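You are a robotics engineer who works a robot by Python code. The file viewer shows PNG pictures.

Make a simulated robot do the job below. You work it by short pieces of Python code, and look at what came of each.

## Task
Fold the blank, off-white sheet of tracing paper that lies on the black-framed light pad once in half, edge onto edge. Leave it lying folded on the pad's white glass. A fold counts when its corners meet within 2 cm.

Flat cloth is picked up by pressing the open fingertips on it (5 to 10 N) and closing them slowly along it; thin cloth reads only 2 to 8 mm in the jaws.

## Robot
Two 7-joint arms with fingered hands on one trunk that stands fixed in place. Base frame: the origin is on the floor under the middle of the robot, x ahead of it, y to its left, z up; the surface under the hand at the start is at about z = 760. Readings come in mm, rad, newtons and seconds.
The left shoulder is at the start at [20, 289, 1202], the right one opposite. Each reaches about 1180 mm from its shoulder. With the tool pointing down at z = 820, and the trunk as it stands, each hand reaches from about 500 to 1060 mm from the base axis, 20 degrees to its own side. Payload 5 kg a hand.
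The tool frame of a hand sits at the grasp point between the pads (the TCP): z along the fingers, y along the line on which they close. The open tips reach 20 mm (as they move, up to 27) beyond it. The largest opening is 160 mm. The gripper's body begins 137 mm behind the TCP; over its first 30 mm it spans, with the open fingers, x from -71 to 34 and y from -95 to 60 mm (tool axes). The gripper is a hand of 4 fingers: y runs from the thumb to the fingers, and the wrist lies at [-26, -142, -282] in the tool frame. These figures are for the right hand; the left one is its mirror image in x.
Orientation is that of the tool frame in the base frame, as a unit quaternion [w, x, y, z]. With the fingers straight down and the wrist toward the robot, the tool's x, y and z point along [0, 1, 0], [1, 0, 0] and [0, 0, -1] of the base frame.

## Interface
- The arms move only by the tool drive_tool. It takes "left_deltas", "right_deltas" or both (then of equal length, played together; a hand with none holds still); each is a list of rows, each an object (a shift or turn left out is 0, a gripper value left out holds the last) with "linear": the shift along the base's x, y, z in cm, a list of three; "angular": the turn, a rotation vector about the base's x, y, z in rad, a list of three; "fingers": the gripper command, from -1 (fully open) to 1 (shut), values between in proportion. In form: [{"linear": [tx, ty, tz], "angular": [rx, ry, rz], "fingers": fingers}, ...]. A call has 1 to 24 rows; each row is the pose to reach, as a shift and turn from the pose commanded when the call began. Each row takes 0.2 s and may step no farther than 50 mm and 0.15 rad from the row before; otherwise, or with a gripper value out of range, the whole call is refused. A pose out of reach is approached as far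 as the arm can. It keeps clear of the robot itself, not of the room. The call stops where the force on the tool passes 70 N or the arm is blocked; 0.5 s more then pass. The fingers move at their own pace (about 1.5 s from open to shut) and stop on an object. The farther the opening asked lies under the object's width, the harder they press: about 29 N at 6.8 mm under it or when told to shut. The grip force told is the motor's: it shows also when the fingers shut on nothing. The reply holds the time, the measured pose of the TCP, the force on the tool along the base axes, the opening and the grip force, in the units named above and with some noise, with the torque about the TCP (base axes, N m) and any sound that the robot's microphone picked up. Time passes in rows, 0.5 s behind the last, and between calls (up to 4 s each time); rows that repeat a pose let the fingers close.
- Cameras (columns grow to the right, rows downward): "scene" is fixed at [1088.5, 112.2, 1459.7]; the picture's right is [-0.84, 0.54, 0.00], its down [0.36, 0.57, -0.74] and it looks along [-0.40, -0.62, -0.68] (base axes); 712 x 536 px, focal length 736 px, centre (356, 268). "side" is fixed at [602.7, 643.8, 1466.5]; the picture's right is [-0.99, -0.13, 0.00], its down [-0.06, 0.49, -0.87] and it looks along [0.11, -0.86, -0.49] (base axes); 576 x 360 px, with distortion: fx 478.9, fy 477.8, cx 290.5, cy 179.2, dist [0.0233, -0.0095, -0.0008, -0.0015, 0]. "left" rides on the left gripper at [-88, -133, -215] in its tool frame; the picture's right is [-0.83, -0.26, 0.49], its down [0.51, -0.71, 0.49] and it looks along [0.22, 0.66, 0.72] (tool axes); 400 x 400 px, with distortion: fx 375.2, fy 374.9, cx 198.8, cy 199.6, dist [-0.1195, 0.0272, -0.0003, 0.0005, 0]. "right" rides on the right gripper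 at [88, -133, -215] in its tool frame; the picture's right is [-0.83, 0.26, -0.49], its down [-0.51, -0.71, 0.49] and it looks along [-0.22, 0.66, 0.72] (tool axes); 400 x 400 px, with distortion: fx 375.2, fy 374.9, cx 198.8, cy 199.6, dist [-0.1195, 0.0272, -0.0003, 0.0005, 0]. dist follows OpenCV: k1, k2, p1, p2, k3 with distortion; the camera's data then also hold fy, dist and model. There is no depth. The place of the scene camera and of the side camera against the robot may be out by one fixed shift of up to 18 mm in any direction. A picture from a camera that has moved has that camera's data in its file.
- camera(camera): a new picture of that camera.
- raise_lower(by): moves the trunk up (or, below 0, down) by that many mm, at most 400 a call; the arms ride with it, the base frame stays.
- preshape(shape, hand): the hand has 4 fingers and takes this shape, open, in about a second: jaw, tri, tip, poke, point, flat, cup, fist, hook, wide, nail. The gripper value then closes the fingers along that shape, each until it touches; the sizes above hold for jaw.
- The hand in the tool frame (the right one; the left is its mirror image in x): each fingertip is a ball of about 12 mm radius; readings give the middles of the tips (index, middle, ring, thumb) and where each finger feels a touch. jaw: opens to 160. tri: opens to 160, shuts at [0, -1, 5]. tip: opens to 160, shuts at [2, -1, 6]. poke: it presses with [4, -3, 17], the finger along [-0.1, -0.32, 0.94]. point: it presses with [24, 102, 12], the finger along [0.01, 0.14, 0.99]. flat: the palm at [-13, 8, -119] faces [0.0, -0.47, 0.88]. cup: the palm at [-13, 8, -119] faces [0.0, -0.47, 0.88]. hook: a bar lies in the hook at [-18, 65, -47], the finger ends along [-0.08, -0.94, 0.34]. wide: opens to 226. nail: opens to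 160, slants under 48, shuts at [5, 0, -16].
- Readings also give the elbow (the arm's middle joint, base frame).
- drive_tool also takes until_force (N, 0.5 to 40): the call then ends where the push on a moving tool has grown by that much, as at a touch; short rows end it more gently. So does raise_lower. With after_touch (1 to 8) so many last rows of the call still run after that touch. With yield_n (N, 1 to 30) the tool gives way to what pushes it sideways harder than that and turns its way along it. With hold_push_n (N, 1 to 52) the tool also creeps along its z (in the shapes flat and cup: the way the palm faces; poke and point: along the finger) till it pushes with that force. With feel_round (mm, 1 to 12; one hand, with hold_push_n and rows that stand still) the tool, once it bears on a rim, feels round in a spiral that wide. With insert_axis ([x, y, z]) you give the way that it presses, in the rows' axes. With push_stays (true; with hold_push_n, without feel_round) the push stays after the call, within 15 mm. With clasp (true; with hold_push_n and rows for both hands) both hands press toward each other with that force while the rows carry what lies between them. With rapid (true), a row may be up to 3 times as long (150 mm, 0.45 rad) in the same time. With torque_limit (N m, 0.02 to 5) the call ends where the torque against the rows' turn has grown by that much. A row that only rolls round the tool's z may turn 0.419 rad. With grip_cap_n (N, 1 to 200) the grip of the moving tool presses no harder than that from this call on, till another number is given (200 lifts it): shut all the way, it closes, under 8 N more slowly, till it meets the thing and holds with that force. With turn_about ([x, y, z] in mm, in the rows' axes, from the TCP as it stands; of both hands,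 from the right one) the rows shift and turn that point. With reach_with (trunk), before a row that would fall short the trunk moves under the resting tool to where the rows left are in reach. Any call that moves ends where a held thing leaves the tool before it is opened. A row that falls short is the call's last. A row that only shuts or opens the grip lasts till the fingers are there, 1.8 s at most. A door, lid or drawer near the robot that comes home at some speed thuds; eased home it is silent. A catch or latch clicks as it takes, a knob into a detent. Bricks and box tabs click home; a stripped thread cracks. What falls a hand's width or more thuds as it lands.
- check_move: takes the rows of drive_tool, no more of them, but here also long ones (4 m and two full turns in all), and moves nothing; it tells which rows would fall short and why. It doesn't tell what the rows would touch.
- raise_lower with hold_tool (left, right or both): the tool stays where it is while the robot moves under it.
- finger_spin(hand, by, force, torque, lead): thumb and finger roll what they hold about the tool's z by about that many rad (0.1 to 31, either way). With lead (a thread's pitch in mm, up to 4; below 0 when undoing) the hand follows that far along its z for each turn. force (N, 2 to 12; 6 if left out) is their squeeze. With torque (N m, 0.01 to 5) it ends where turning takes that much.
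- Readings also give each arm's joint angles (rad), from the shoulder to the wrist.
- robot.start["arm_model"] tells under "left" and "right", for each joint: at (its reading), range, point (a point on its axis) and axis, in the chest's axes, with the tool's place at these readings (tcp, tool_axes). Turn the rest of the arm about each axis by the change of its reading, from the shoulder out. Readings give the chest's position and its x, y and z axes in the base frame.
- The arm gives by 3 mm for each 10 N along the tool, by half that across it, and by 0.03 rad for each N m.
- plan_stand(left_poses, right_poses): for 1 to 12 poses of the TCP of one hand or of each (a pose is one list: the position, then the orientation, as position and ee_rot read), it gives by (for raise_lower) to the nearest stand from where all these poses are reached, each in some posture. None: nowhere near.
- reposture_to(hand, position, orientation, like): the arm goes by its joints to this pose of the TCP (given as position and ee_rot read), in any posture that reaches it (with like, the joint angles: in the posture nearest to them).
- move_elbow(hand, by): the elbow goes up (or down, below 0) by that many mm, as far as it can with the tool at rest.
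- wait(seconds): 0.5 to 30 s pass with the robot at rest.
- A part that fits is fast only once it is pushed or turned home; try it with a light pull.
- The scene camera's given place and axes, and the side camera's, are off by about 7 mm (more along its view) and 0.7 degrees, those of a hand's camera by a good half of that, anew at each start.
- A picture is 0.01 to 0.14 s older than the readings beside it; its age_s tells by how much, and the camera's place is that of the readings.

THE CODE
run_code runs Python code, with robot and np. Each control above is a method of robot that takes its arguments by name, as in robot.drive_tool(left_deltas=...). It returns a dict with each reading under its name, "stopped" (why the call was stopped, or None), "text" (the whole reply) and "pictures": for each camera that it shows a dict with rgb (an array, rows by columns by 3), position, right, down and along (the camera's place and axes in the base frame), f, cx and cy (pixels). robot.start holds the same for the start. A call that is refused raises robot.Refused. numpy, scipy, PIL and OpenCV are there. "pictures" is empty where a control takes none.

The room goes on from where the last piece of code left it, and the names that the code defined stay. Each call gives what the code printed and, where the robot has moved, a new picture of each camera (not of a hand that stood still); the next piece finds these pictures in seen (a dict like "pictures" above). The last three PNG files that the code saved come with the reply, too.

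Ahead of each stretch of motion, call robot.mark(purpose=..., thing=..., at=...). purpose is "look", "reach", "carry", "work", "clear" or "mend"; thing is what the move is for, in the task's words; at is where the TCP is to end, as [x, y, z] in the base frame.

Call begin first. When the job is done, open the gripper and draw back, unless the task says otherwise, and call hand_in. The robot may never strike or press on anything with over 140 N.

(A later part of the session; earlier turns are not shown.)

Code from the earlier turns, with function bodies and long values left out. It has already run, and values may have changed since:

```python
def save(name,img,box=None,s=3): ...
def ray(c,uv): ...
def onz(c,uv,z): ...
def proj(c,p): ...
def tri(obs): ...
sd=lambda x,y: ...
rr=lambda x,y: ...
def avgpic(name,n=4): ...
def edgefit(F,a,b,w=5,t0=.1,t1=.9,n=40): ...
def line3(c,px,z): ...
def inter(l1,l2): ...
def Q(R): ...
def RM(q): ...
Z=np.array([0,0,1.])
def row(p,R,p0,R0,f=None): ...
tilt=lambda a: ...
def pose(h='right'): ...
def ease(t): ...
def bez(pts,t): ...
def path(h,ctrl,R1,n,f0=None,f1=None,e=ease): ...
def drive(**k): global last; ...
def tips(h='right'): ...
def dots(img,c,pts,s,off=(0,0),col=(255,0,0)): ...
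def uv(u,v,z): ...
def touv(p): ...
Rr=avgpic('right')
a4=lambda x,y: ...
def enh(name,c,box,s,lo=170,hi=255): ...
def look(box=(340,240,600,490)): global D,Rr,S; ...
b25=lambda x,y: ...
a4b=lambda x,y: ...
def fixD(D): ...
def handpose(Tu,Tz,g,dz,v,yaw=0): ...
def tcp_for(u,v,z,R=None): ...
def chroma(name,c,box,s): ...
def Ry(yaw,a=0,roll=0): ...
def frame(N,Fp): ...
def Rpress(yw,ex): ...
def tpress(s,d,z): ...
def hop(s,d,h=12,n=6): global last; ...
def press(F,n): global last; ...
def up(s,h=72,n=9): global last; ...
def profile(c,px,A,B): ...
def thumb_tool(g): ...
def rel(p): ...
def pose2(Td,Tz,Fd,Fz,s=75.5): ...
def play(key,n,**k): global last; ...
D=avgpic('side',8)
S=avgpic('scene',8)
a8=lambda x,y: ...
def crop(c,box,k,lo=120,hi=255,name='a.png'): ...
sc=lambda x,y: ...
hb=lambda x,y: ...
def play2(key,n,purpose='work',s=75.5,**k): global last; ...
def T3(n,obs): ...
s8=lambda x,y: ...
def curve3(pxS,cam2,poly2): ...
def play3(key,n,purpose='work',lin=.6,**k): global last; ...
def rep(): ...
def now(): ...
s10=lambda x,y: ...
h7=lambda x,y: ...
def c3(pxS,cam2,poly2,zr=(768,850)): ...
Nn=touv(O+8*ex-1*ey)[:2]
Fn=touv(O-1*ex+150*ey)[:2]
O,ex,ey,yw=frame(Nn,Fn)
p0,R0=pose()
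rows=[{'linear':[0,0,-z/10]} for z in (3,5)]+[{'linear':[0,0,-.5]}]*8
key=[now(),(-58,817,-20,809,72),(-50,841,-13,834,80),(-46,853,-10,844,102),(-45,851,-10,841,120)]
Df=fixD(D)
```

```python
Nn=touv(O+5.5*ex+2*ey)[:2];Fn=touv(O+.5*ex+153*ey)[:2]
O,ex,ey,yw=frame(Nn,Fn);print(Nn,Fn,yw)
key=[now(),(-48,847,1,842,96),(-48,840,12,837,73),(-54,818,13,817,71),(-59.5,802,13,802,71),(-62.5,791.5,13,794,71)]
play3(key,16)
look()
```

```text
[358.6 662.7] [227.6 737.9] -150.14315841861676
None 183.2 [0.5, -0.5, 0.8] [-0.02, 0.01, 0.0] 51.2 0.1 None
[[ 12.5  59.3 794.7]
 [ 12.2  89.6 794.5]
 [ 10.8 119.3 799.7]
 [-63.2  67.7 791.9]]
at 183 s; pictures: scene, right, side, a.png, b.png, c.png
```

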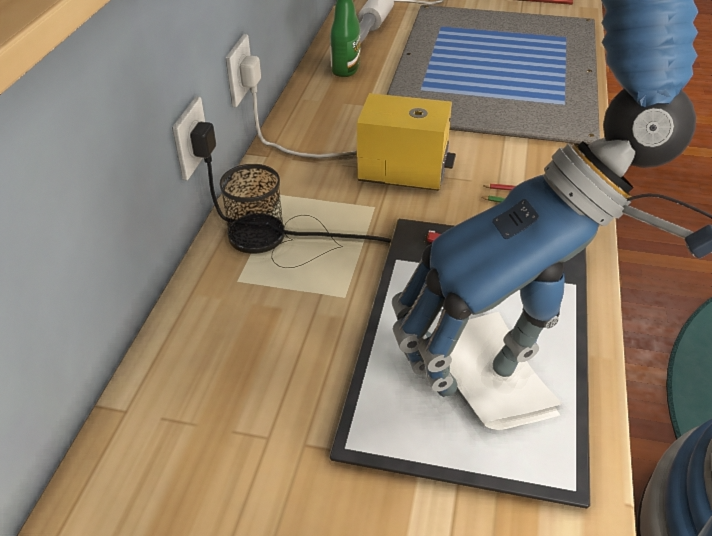

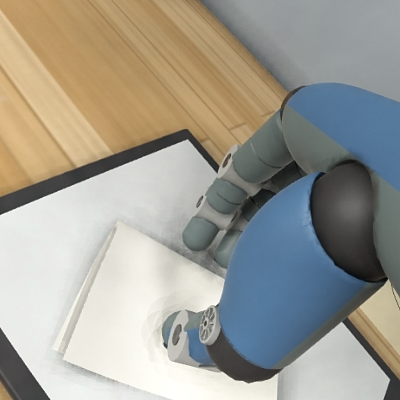

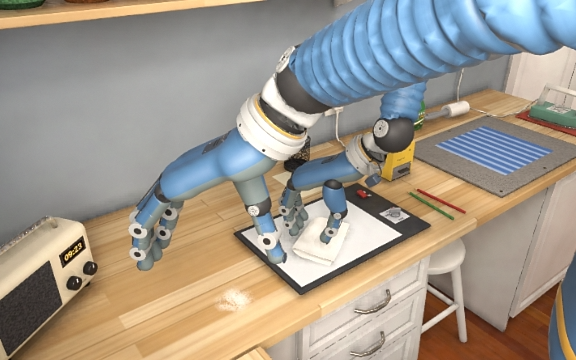

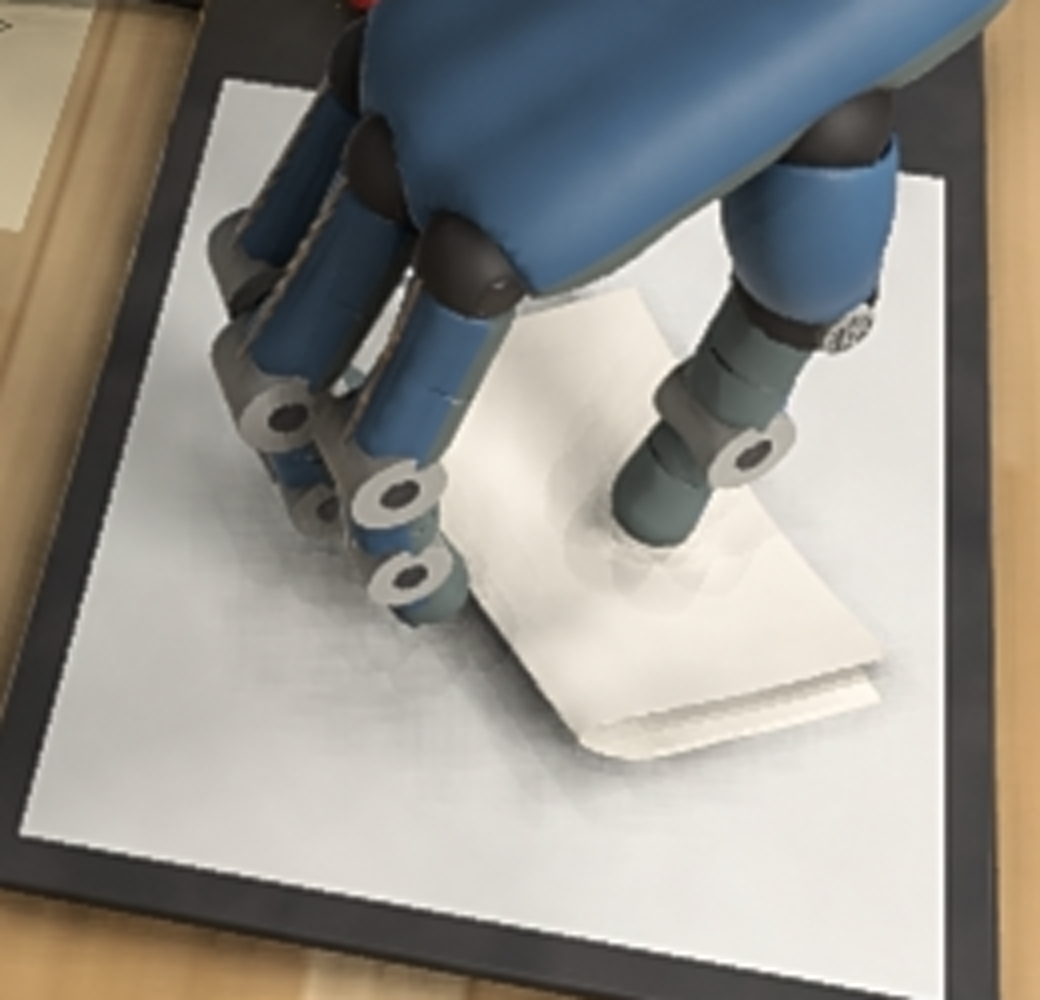

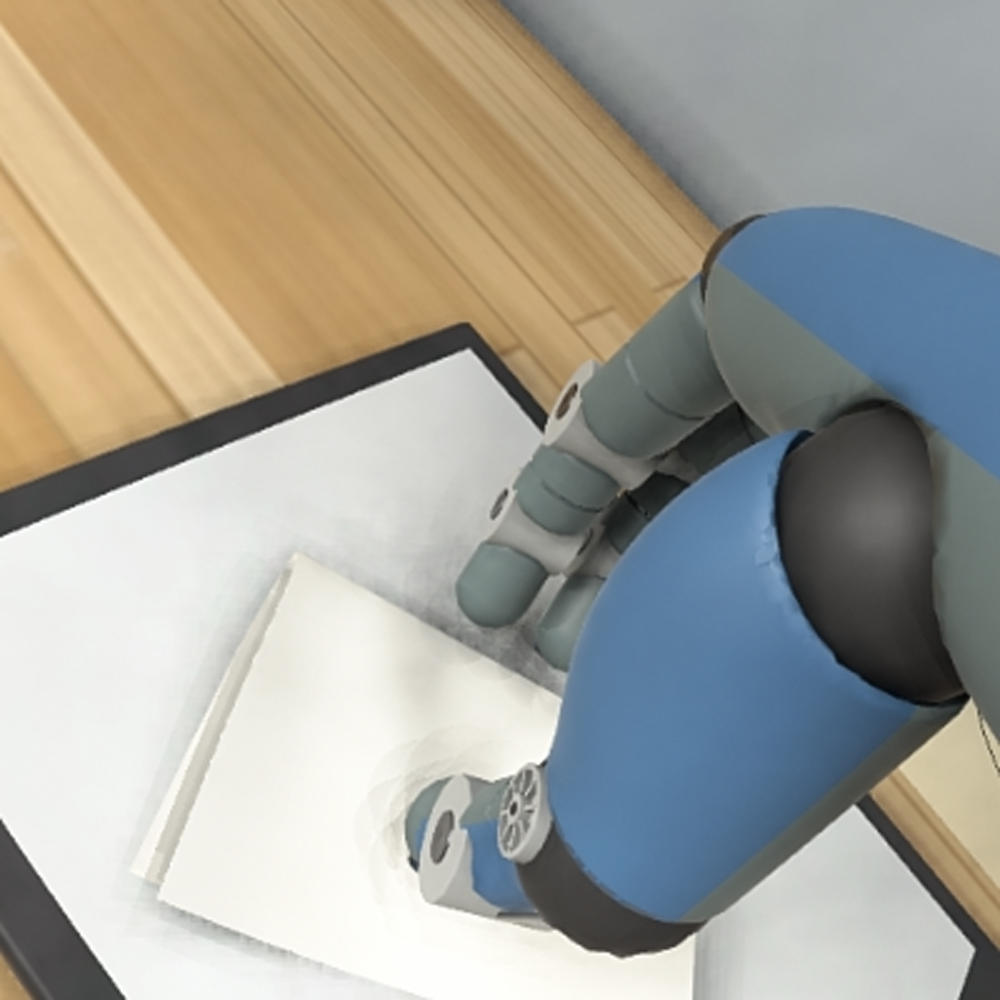

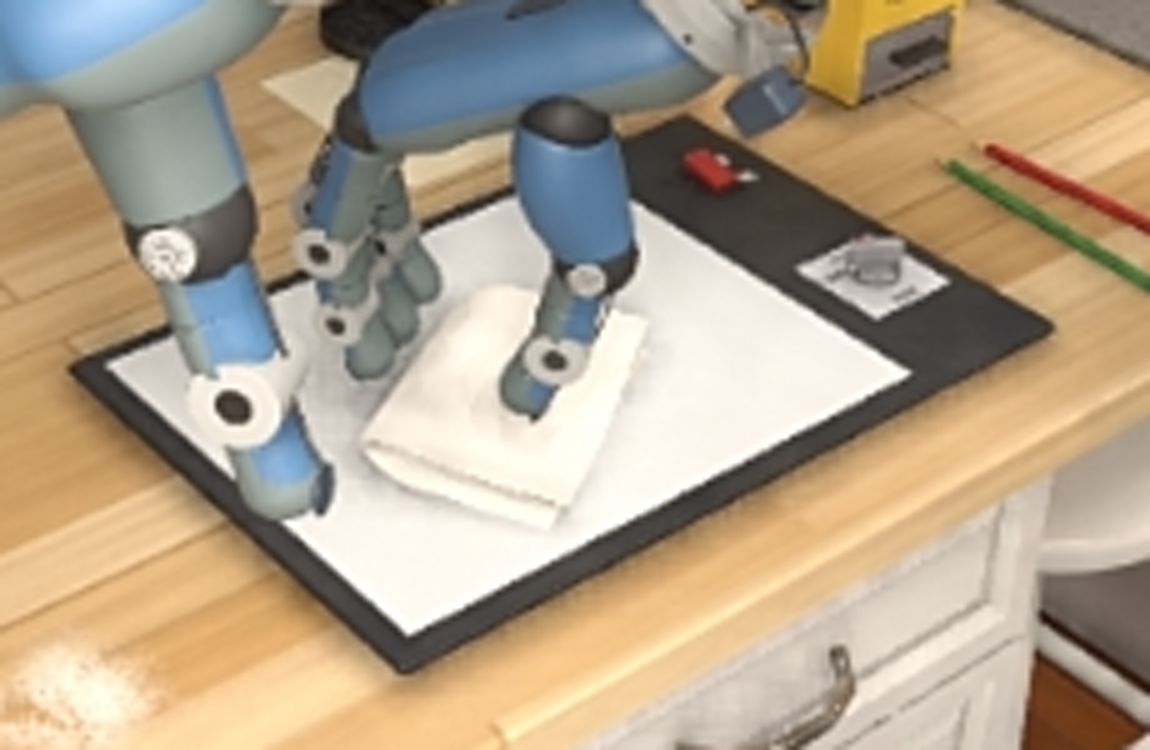

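```python
Df=fixD(D)
fN=T3('foldN',[(S,a4(578,741)),(Rr,b25(294,552)),(Df,sd(361,444))])
tN=T3('topN',[(S,a4(884,657)),(Rr,b25(157,899)),(Df,sd(566,507))])
bN=T3('botN',[(S,a4(879,702)),(Rr,b25(131,871)),(Df,sd(553,528))])
tF=T3('topF',[(S,a4(636,287)),(Df,sd(650,317))])
print(c3([a4(578,741),a4(540,687),a4(505,636),a4(472,590)],Rr,[b25(294,552),b25(380,599),b25(470,647),b25(560,698)],(770,805)))
crop(S,(440,350,580,445),8,140,250,'a.png');
crop(D,(282,205,357,275),13,150,255,'b.png');
```

```text
foldN [ -8.6   0.5 792. ] [0.5 0.8 1. ]
topN [-105.8    5.7  782.8] [0.9 1.6 1.5]
botN [-101.3   -1.9  775. ] [0.8 2.8 2.2]
topF [-101.   156.6  786.7] [0.3 0.3]
[[ -8.1   0.5 792.2]
 [ -6.5  21.5 790. ]
 [ -5.3  42.2 787.8]
 [ -3.8  61.7 785.5]]
at 183 s; pictures: a.png, b.png
```

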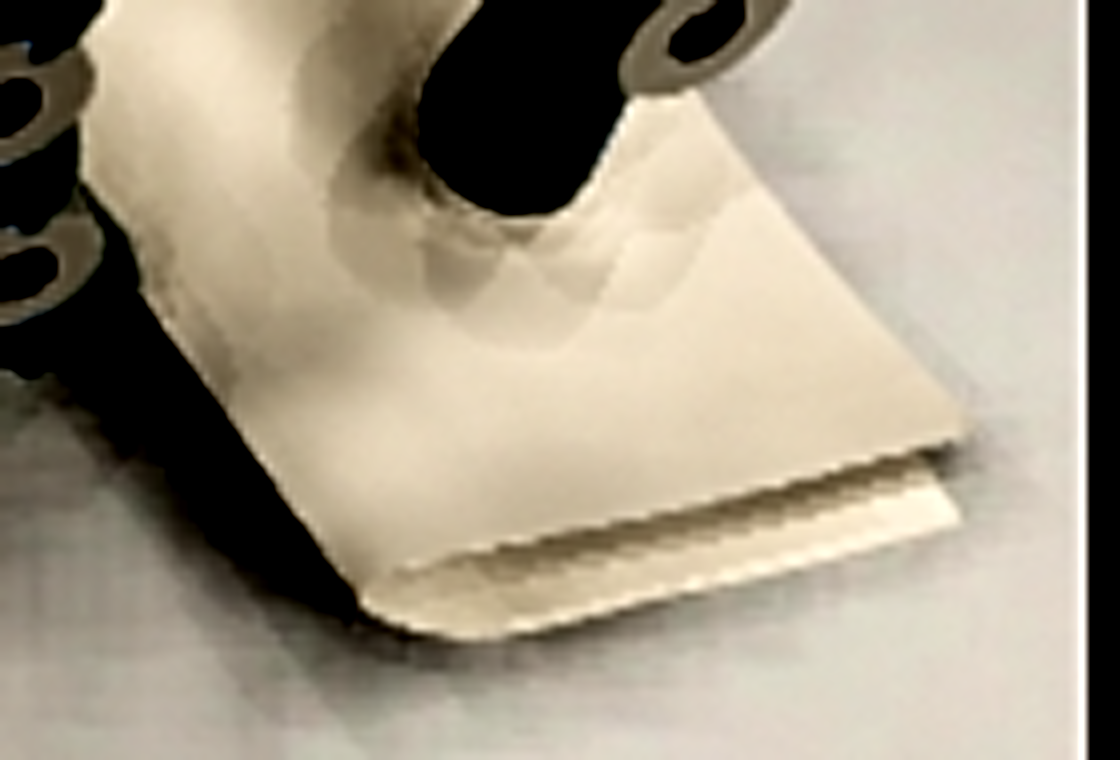

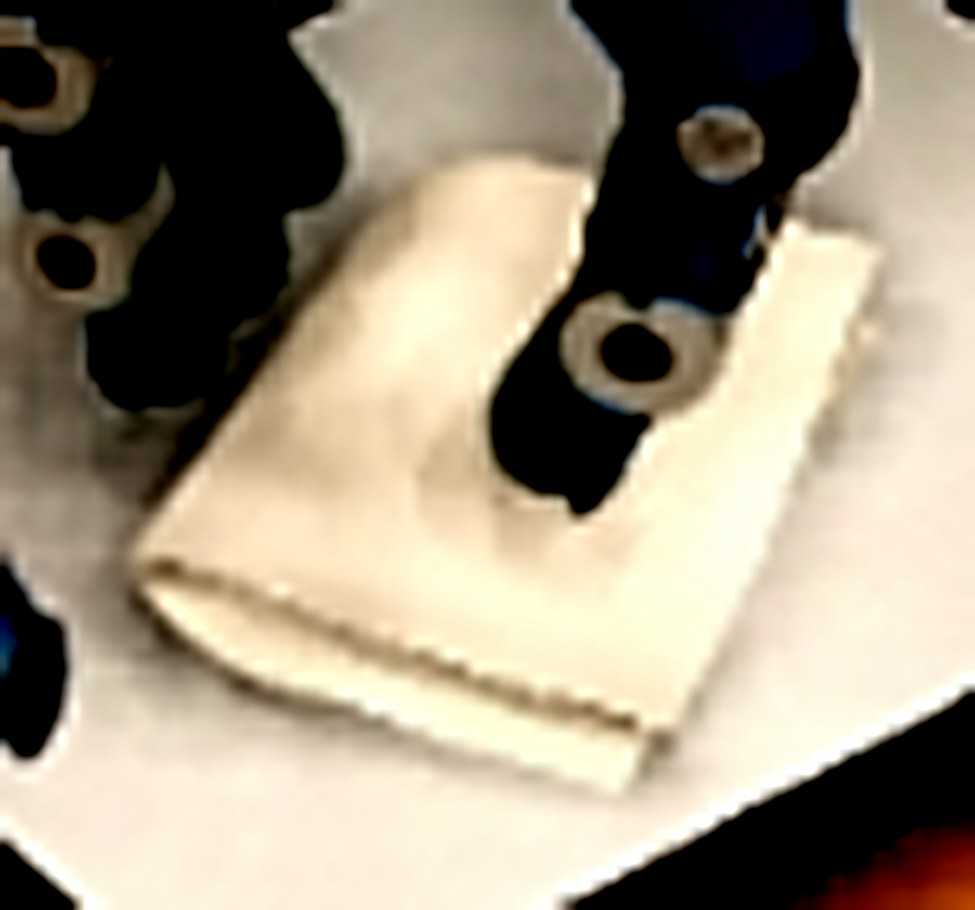

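```python
p0,R0=pose()
robot.mark(purpose='work',thing='fold of the tracing paper',at=(p0-4*Z).tolist())
last=robot.drive_tool(right_deltas=[{'linear':[0,0,-.15]},{'linear':[0,0,-.25]}]+[{'linear':[0,0,-.25]}]*3,hold_push_n=3);rep()
look()
crop(S,(440,350,580,445),8,140,250,'a.png');
```

```text
None 184.9 [1.1, -0.1, 3.9] [0.06, 0.12, 0.02] 48.8 0.0 [None, None, None, [7.0, -44.4, 21.4]]
[[ 13.8  60.7 791.6]
 [ 13.5  91.  791.5]
 [ 12.1 120.7 796.7]
 [-61.2  69.6 787.7]]
at 185 s; pictures: scene, side, b.png, c.png, a.png
```

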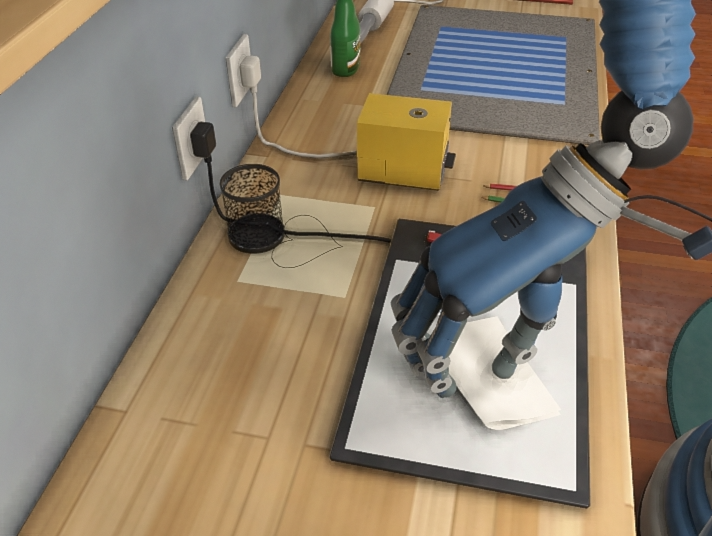

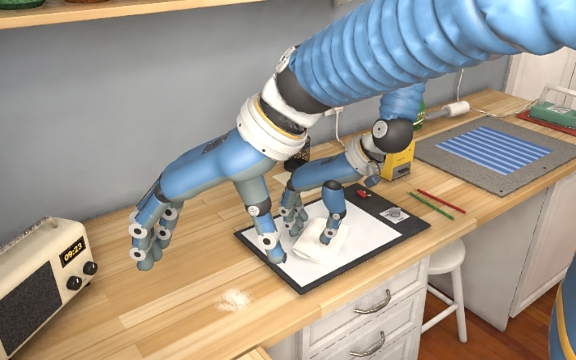

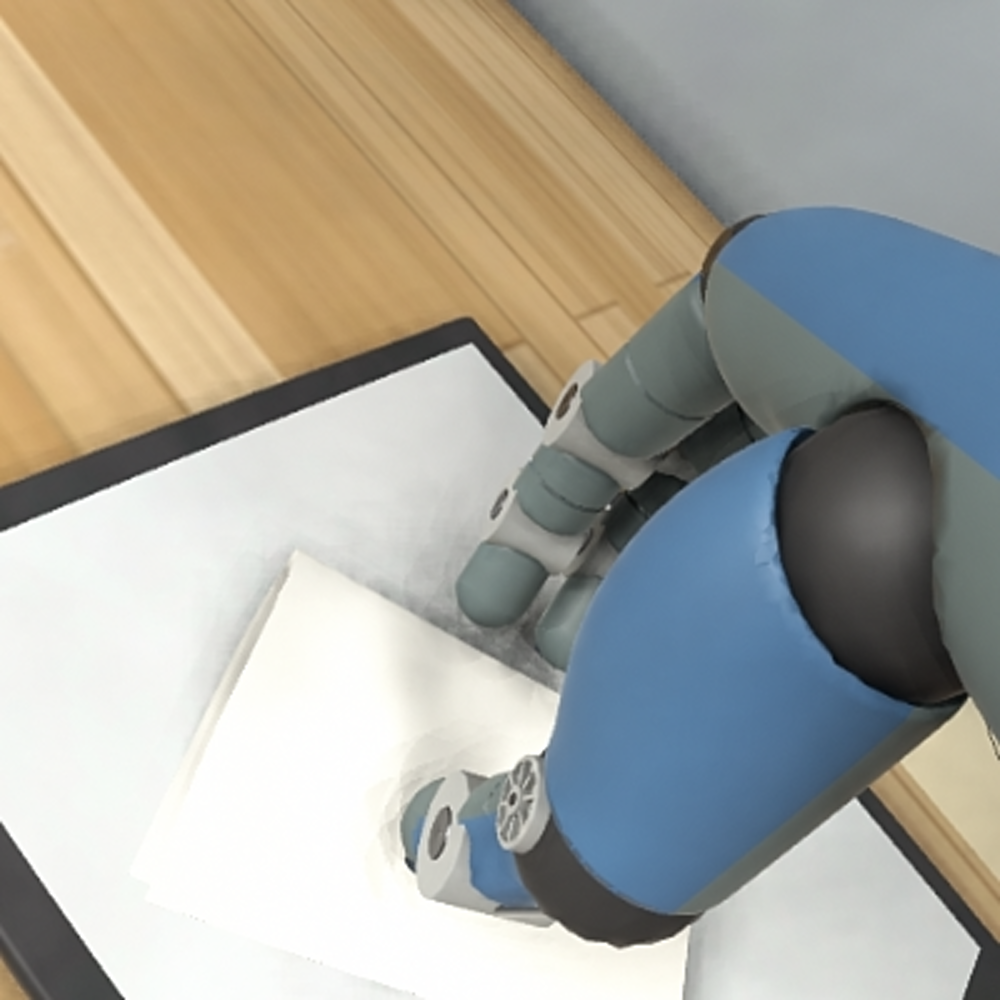

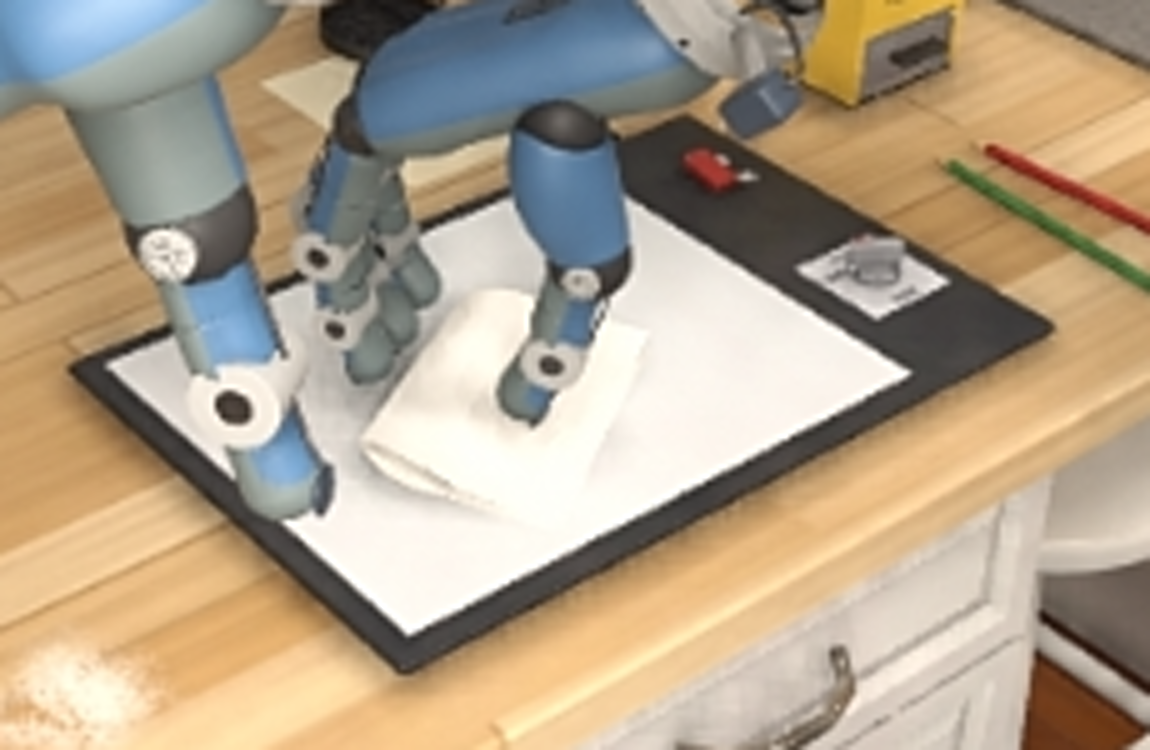

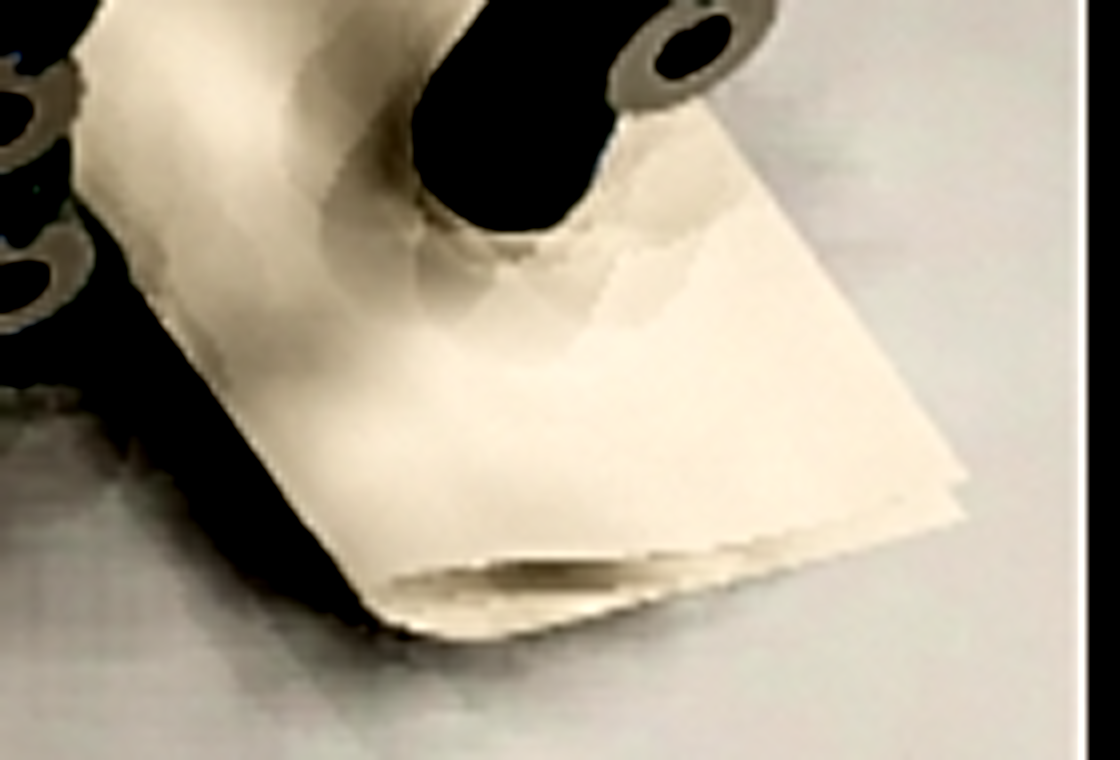

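```python
k0=now();print(k0);s0=k0[4];Td,Tz=k0[0],k0[1]
key=[k0,(Td+.4,Tz,10,788,s0),(Td+.1,Tz,6.5,790.2,s0),(Td-1.1,Tz+.3,2,796.8,s0),(Td-2.3,Tz+.6,-3.5,802,s0)]
play3(key,14,hold_push_n=3.5,lin=.8)
look()
crop(S,(440,350,580,445),8,140,250,'a.png');
```

```text
(np.float64(-61.23173355939422), np.float64(787.7499573397189), np.float64(13.663756360128081), np.float64(791.5633205102429), np.float64(67.26765012214366))
None 189.2 [3.0, -0.9, 6.5] [0.05, 0.06, -0.02] 34.5 0.1 [None, None, None, [6.9, -31.7, 20.4]]
[[ -4.4  57.5 800.9]
 [ -4.9  87.1 801.4]
 [ -6.5 116.6 806.3]
 [-59.1  64.1 788.2]]
at 189 s; pictures: scene, right, side, b.png, c.png, a.png
```

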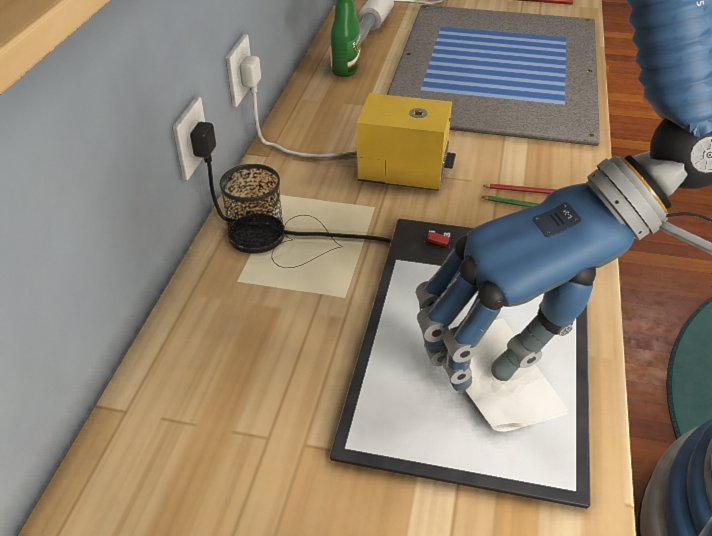

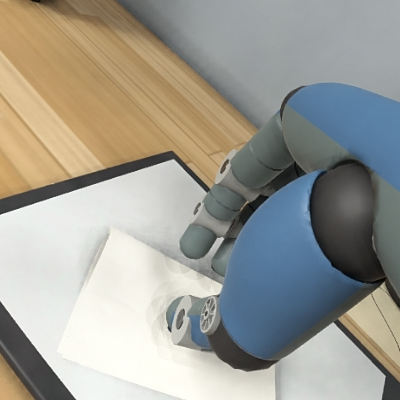

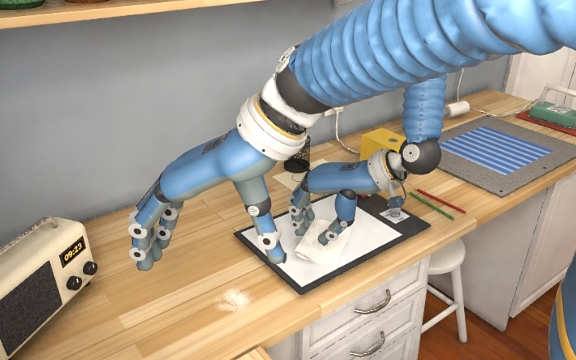

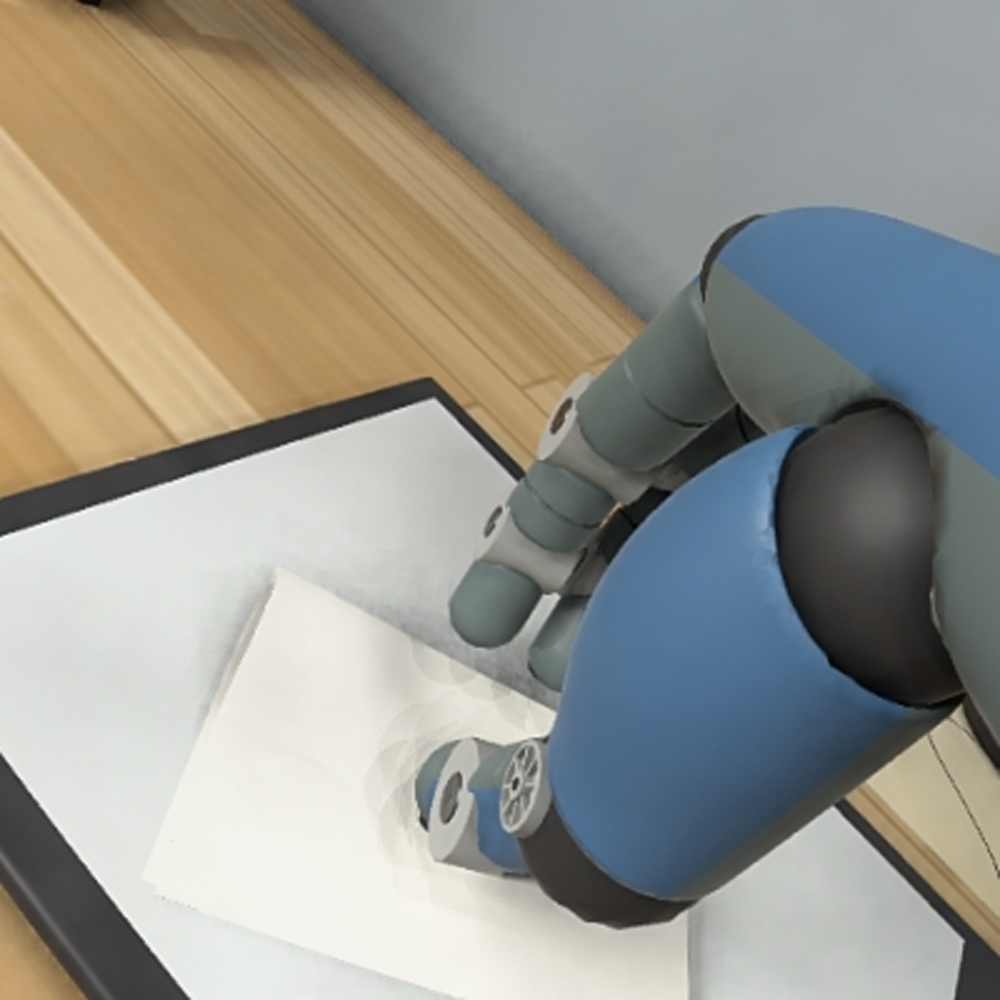

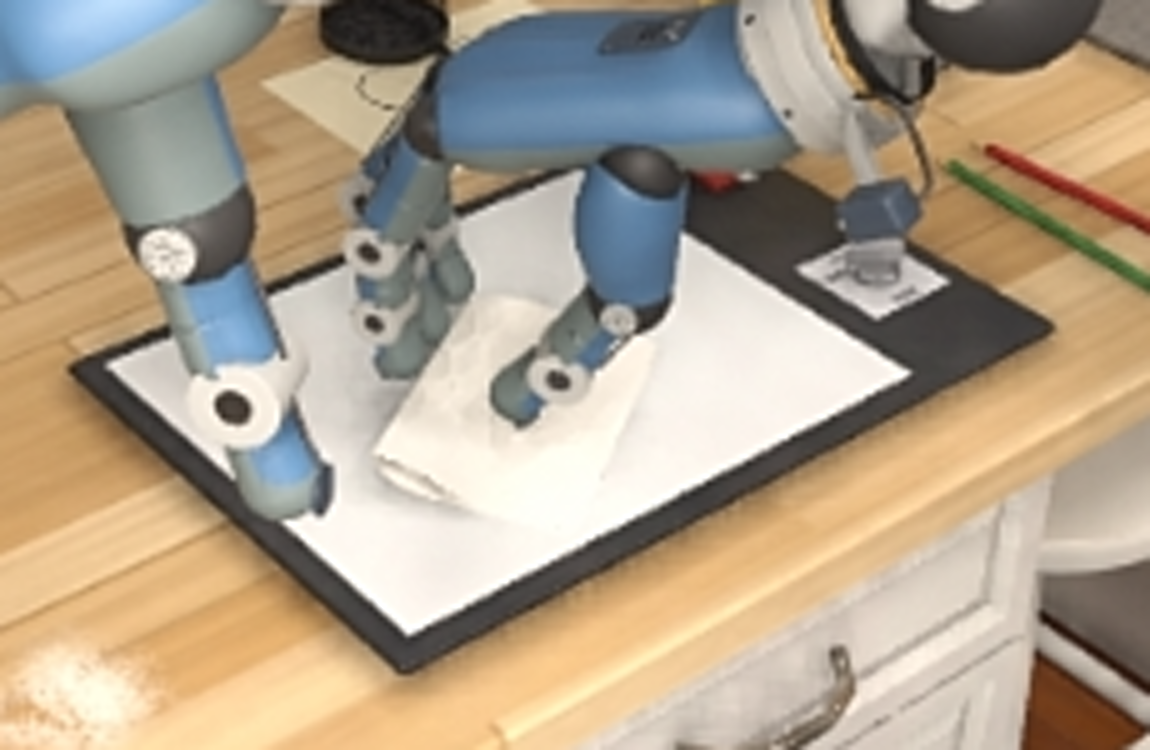

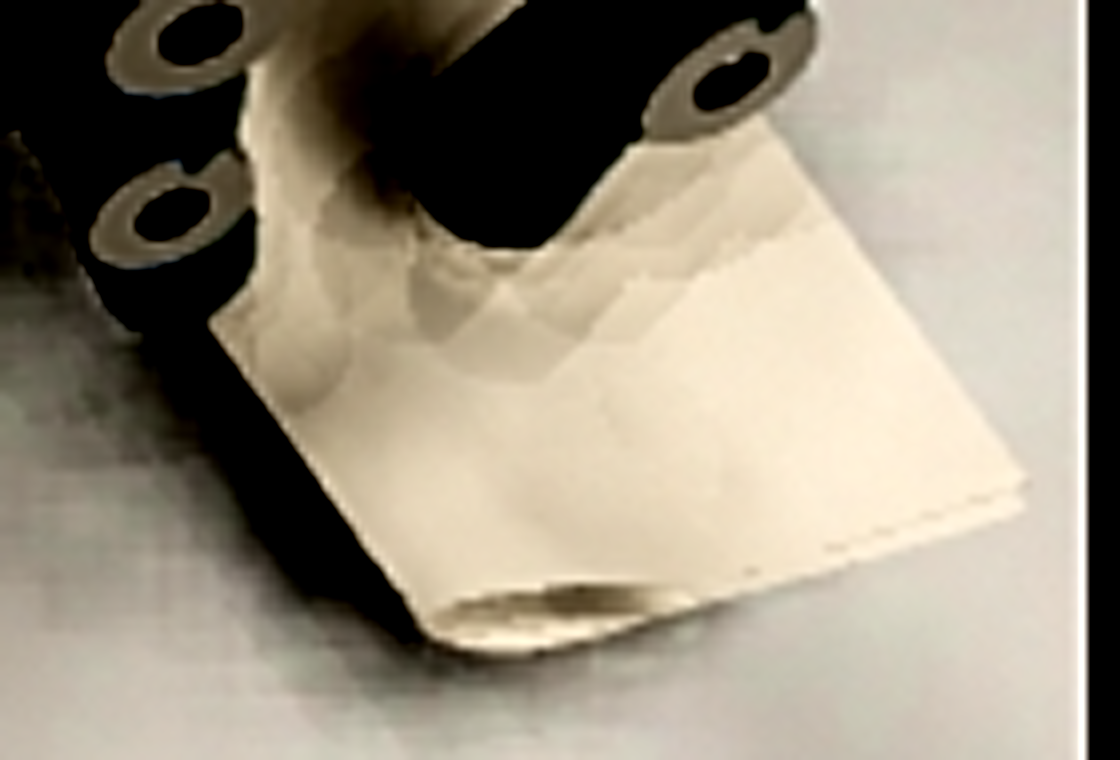

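```python
Df=fixD(D)
fN=T3('foldN',[(S,s8(422,632)),(Rr,b25(277,567)),(Df,sd(374,453))])
print('topN',rel(onz(S,s8(1028,482),775)),rel(onz(Rr,b25(155,895),775)),'botN',rel(onz(S,s8(1025,507),773)),rel(onz(Rr,b25(142,880),773)))
print(c3([s8(422,632),s8(350,525),s8(280,420),s8(210,322)],Rr,[b25(277,567),b25(370,612),b25(460,660),b25(555,710)],(770,805)))
print(touv(onz(S,s8(1025,507),773)))
print(last['text'][-700:])
```

```text
foldN [-17.1  -3.6 788.9] [1.3 1.6 2.3]
topN [[-115.     1.3  775. ]] [[-113.1    0.9  775. ]] botN [[-113.5   -1.3  773. ]] [[-110.1   -2.7  773. ]]
[[-16.8  -3.2 786.8]
 [-15.3  16.5 786. ]
 [-13.9  36.6 785. ]
 [-12.3  57.  783. ]]
[303.2 563.6 773. ]
osition: [671.2, -270.2, 799.2]
right_ee_rot: [0.102, 0.799, 0.587, 0.081]
right_wrist_force: [3.0, -0.9, 6.5]
right_ft_torque: [0.05, 0.06, -0.02]
right_finger_gap: 34.5
right_gripper_force: 0.1
right_shape: jaw
right_fingertips: [[10.3, 29.4, 6.2], [-19.3, 30.2, 5.6], [-48.8, 31.1, 0.5], [1.5, -26.4, 4.3]]
right_touch: [-, -, -, [6.9, -31.7, 20.4]]
right_joint angles: [2.154, 0.351, 0.368, 2.218, -2.642, -1.124, 2.623]
right_elbow: [392.7, -433.7, 1405.9]
right joints allow a turn about the tool's z of: [1.222, -0.349]
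trunk travel left (down, up): [-204.0, 486.0]
chest position: [32.2, -1.2, 1205.2]
chest axes: [[0.9996, 0.0001, -0.0272], [-0.0001, 1.0, 0.0007], [0.0272, -0.0007, 0.9996]]
at 189 s; pictures: none, as the robot has not moved
```

```python
k0=now();print(k0);s0=k0[4]
key=[k0,(k0[0]+11,k0[1]+.3,k0[2]+11,k0[3]+.3,s0+3),(k0[0]+23,k0[1]+.6,k0[2]+23,k0[3]+.6,s0+7),(k0[0]+22,802,k0[2]+26,811,s0+8),(-38,826,26,829,s0+10)]
play3(key,14,purpose='mend')
look()
```

```text
(np.float64(-59.10694471721384), np.float64(788.2464255176587), np.float64(-4.670540447380207), np.float64(801.1481741313187), np.float64(61.75544535186356))
None 192.8 [0.7, -0.1, -0.8] [0.03, 0.02, -0.01] 37.7 0.0 None
[[ 25.2  64.6 827.4]
 [ 25.4  94.3 827.5]
 [ 23.4 124.9 831.8]
 [-38.9  73.8 825.2]]
at 193 s; pictures: scene, right, side, a.png, b.png, c.png
```

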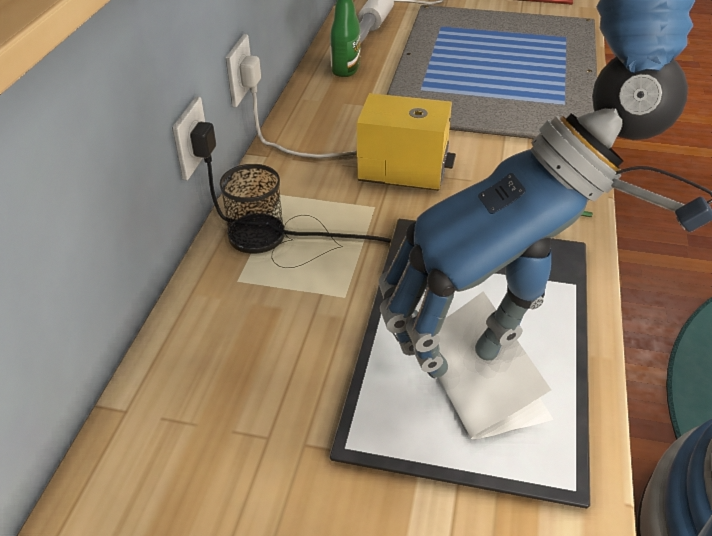

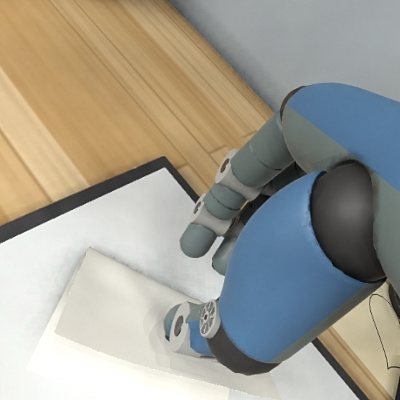

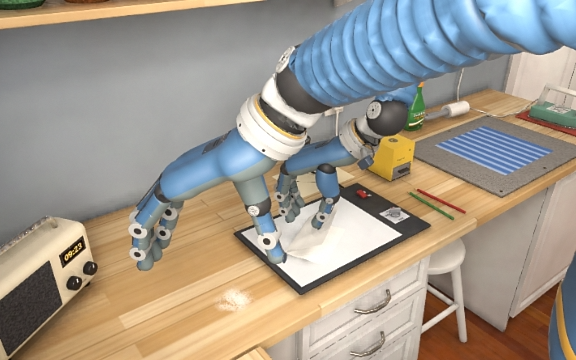

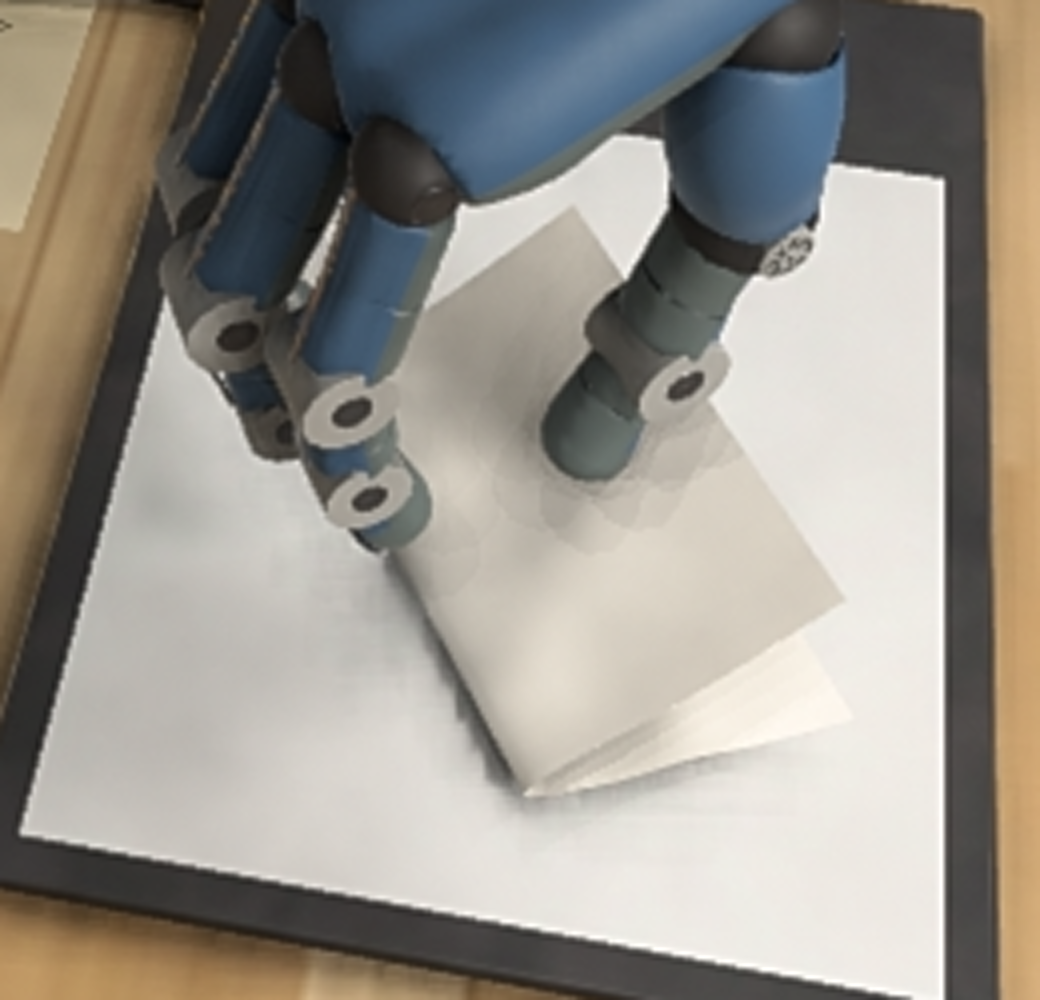

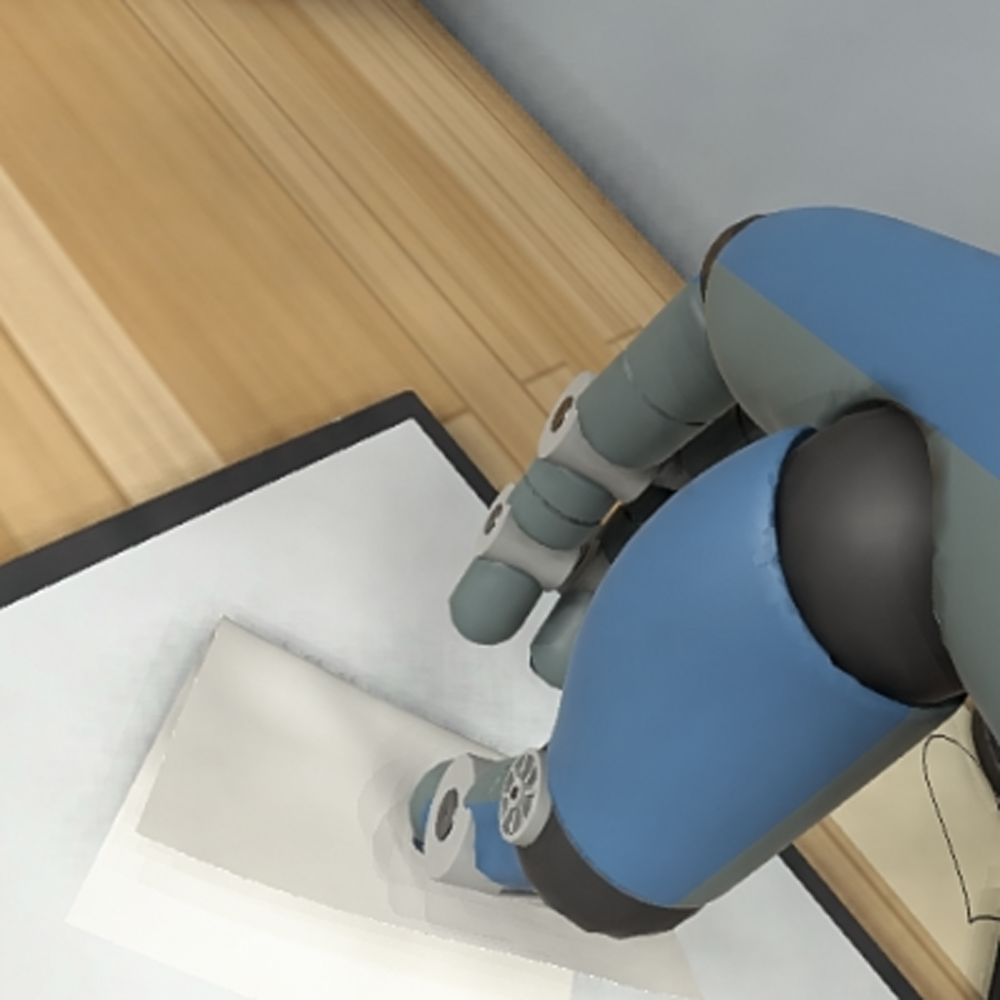

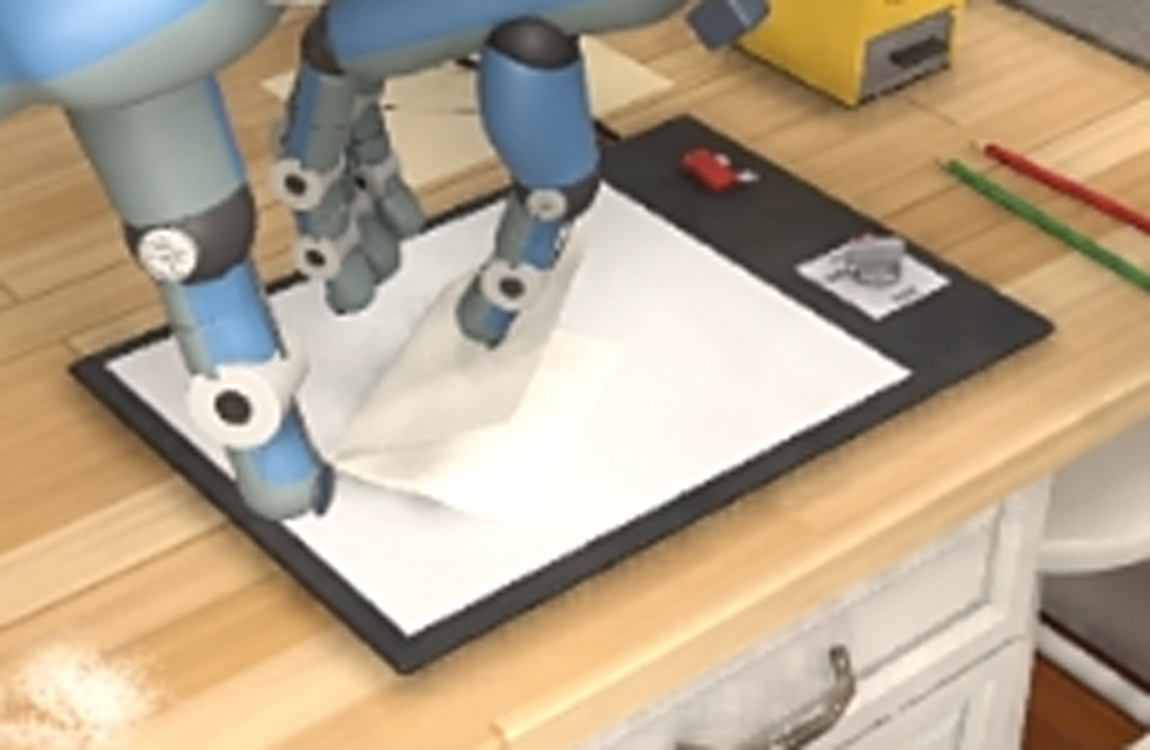

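```python
Df=fixD(D)
fN=T3('foldN',[(S,a4(523,797)),(Rr,b25(222,616)),(Df,sd(330,463))])
tN=T3('topN',[(S,a4(846,600)),(Rr,b25(136,832)),(Df,sd(508,421))])
print('botN',rel(onz(S,a4(852,716),774)),rel(onz(Rr,b25(66,920),774)),'botF',rel(onz(Df,sd(622,345),773)))
print(c3([a4(523,797),a4(475,712),a4(430,625),a4(392,555)],Rr,[b25(222,616),b25(320,670),b25(410,714),b25(505,755)],(770,805)))
for q in [(222,616),(320,670),(410,714),(505,755)]:print('H',rel(onz(Rr,b25(*q),775)))
for z in (820,830,840):print('topF',rel(onz(S,a4(574,205),z)))
```

```text
foldN [  6.9  -1.8 777.4] [1.1 1.1 1.9]
topN [-80.7  -1.1 827.3] [0.9 0.9 0.9]
botN [[-92.8  -3.7 774. ]] [[-89.7  -3.3 774. ]] botF [[-90.2 146.6 773. ]]
[[  7.9  -2.6 777.3]
 [  8.2  29.  774.8]
 [  8.3  61.4 774.2]
 [  9.1  88.6 774.5]]
H [[  9.7  -1.9 775. ]]
H [[  7.9  33.6 775. ]]
H [[  7.9  66.9 775. ]]
H [[  9.6 103.5 775. ]]
topF [[-80.1 167.1 820. ]]
topF [[-74.7 158.  830. ]]
topF [[-69.2 149.  840. ]]
at 193 s; pictures: none, as the robot has not moved
```

```python
Nn=touv(O+8*ex-2*ey)[:2];Fn=touv(O+10.5*ex+149*ey)[:2]
O,ex,ey,yw=frame(Nn,Fn);print(Nn,Fn,yw)
key=[now(),(-56.5,812,15,813,72),(-63,800,14,801,72),(-66.5,791,14,793,72)]
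play3(key,9)
p0,R0=pose()
robot.mark(purpose='work',thing='fold of the tracing paper',at=(p0-4*Z).tolist())
last=robot.drive_tool(right_deltas=[{'linear':[0,0,-.2]},{'linear':[0,0,-.35]}]+[{'linear':[0,0,-.45]}]*4,hold_push_n=12);rep()
look()
crop(S,(430,350,570,445),8,140,250,'a.png');
```

```text
[364.3 668.6] [234.6 746. ] -149.19463945763067
None 195.1 [-0.3, -0.7, 0.4] [0.01, 0.0, -0.03] 53.4 0.0 None
[[ 12.5  62.8 791.4]
 [ 12.1  93.  791.6]
 [ 11.3 123.3 797.3]
 [-67.7  71.  791.7]]
None 196.5 [0.2, -0.1, 11.9] [0.18, 0.47, 0.02] 53.7 0.1 [None, None, None, [6.6, -46.6, 21.1]]
[[ 12.8  62.5 788. ]
 [ 12.5  92.7 788.1]
 [ 11.8 123.  793.7]
 [-65.9  71.8 789.3]]
at 197 s; pictures: scene, right, side, b.png, c.png, a.png
```

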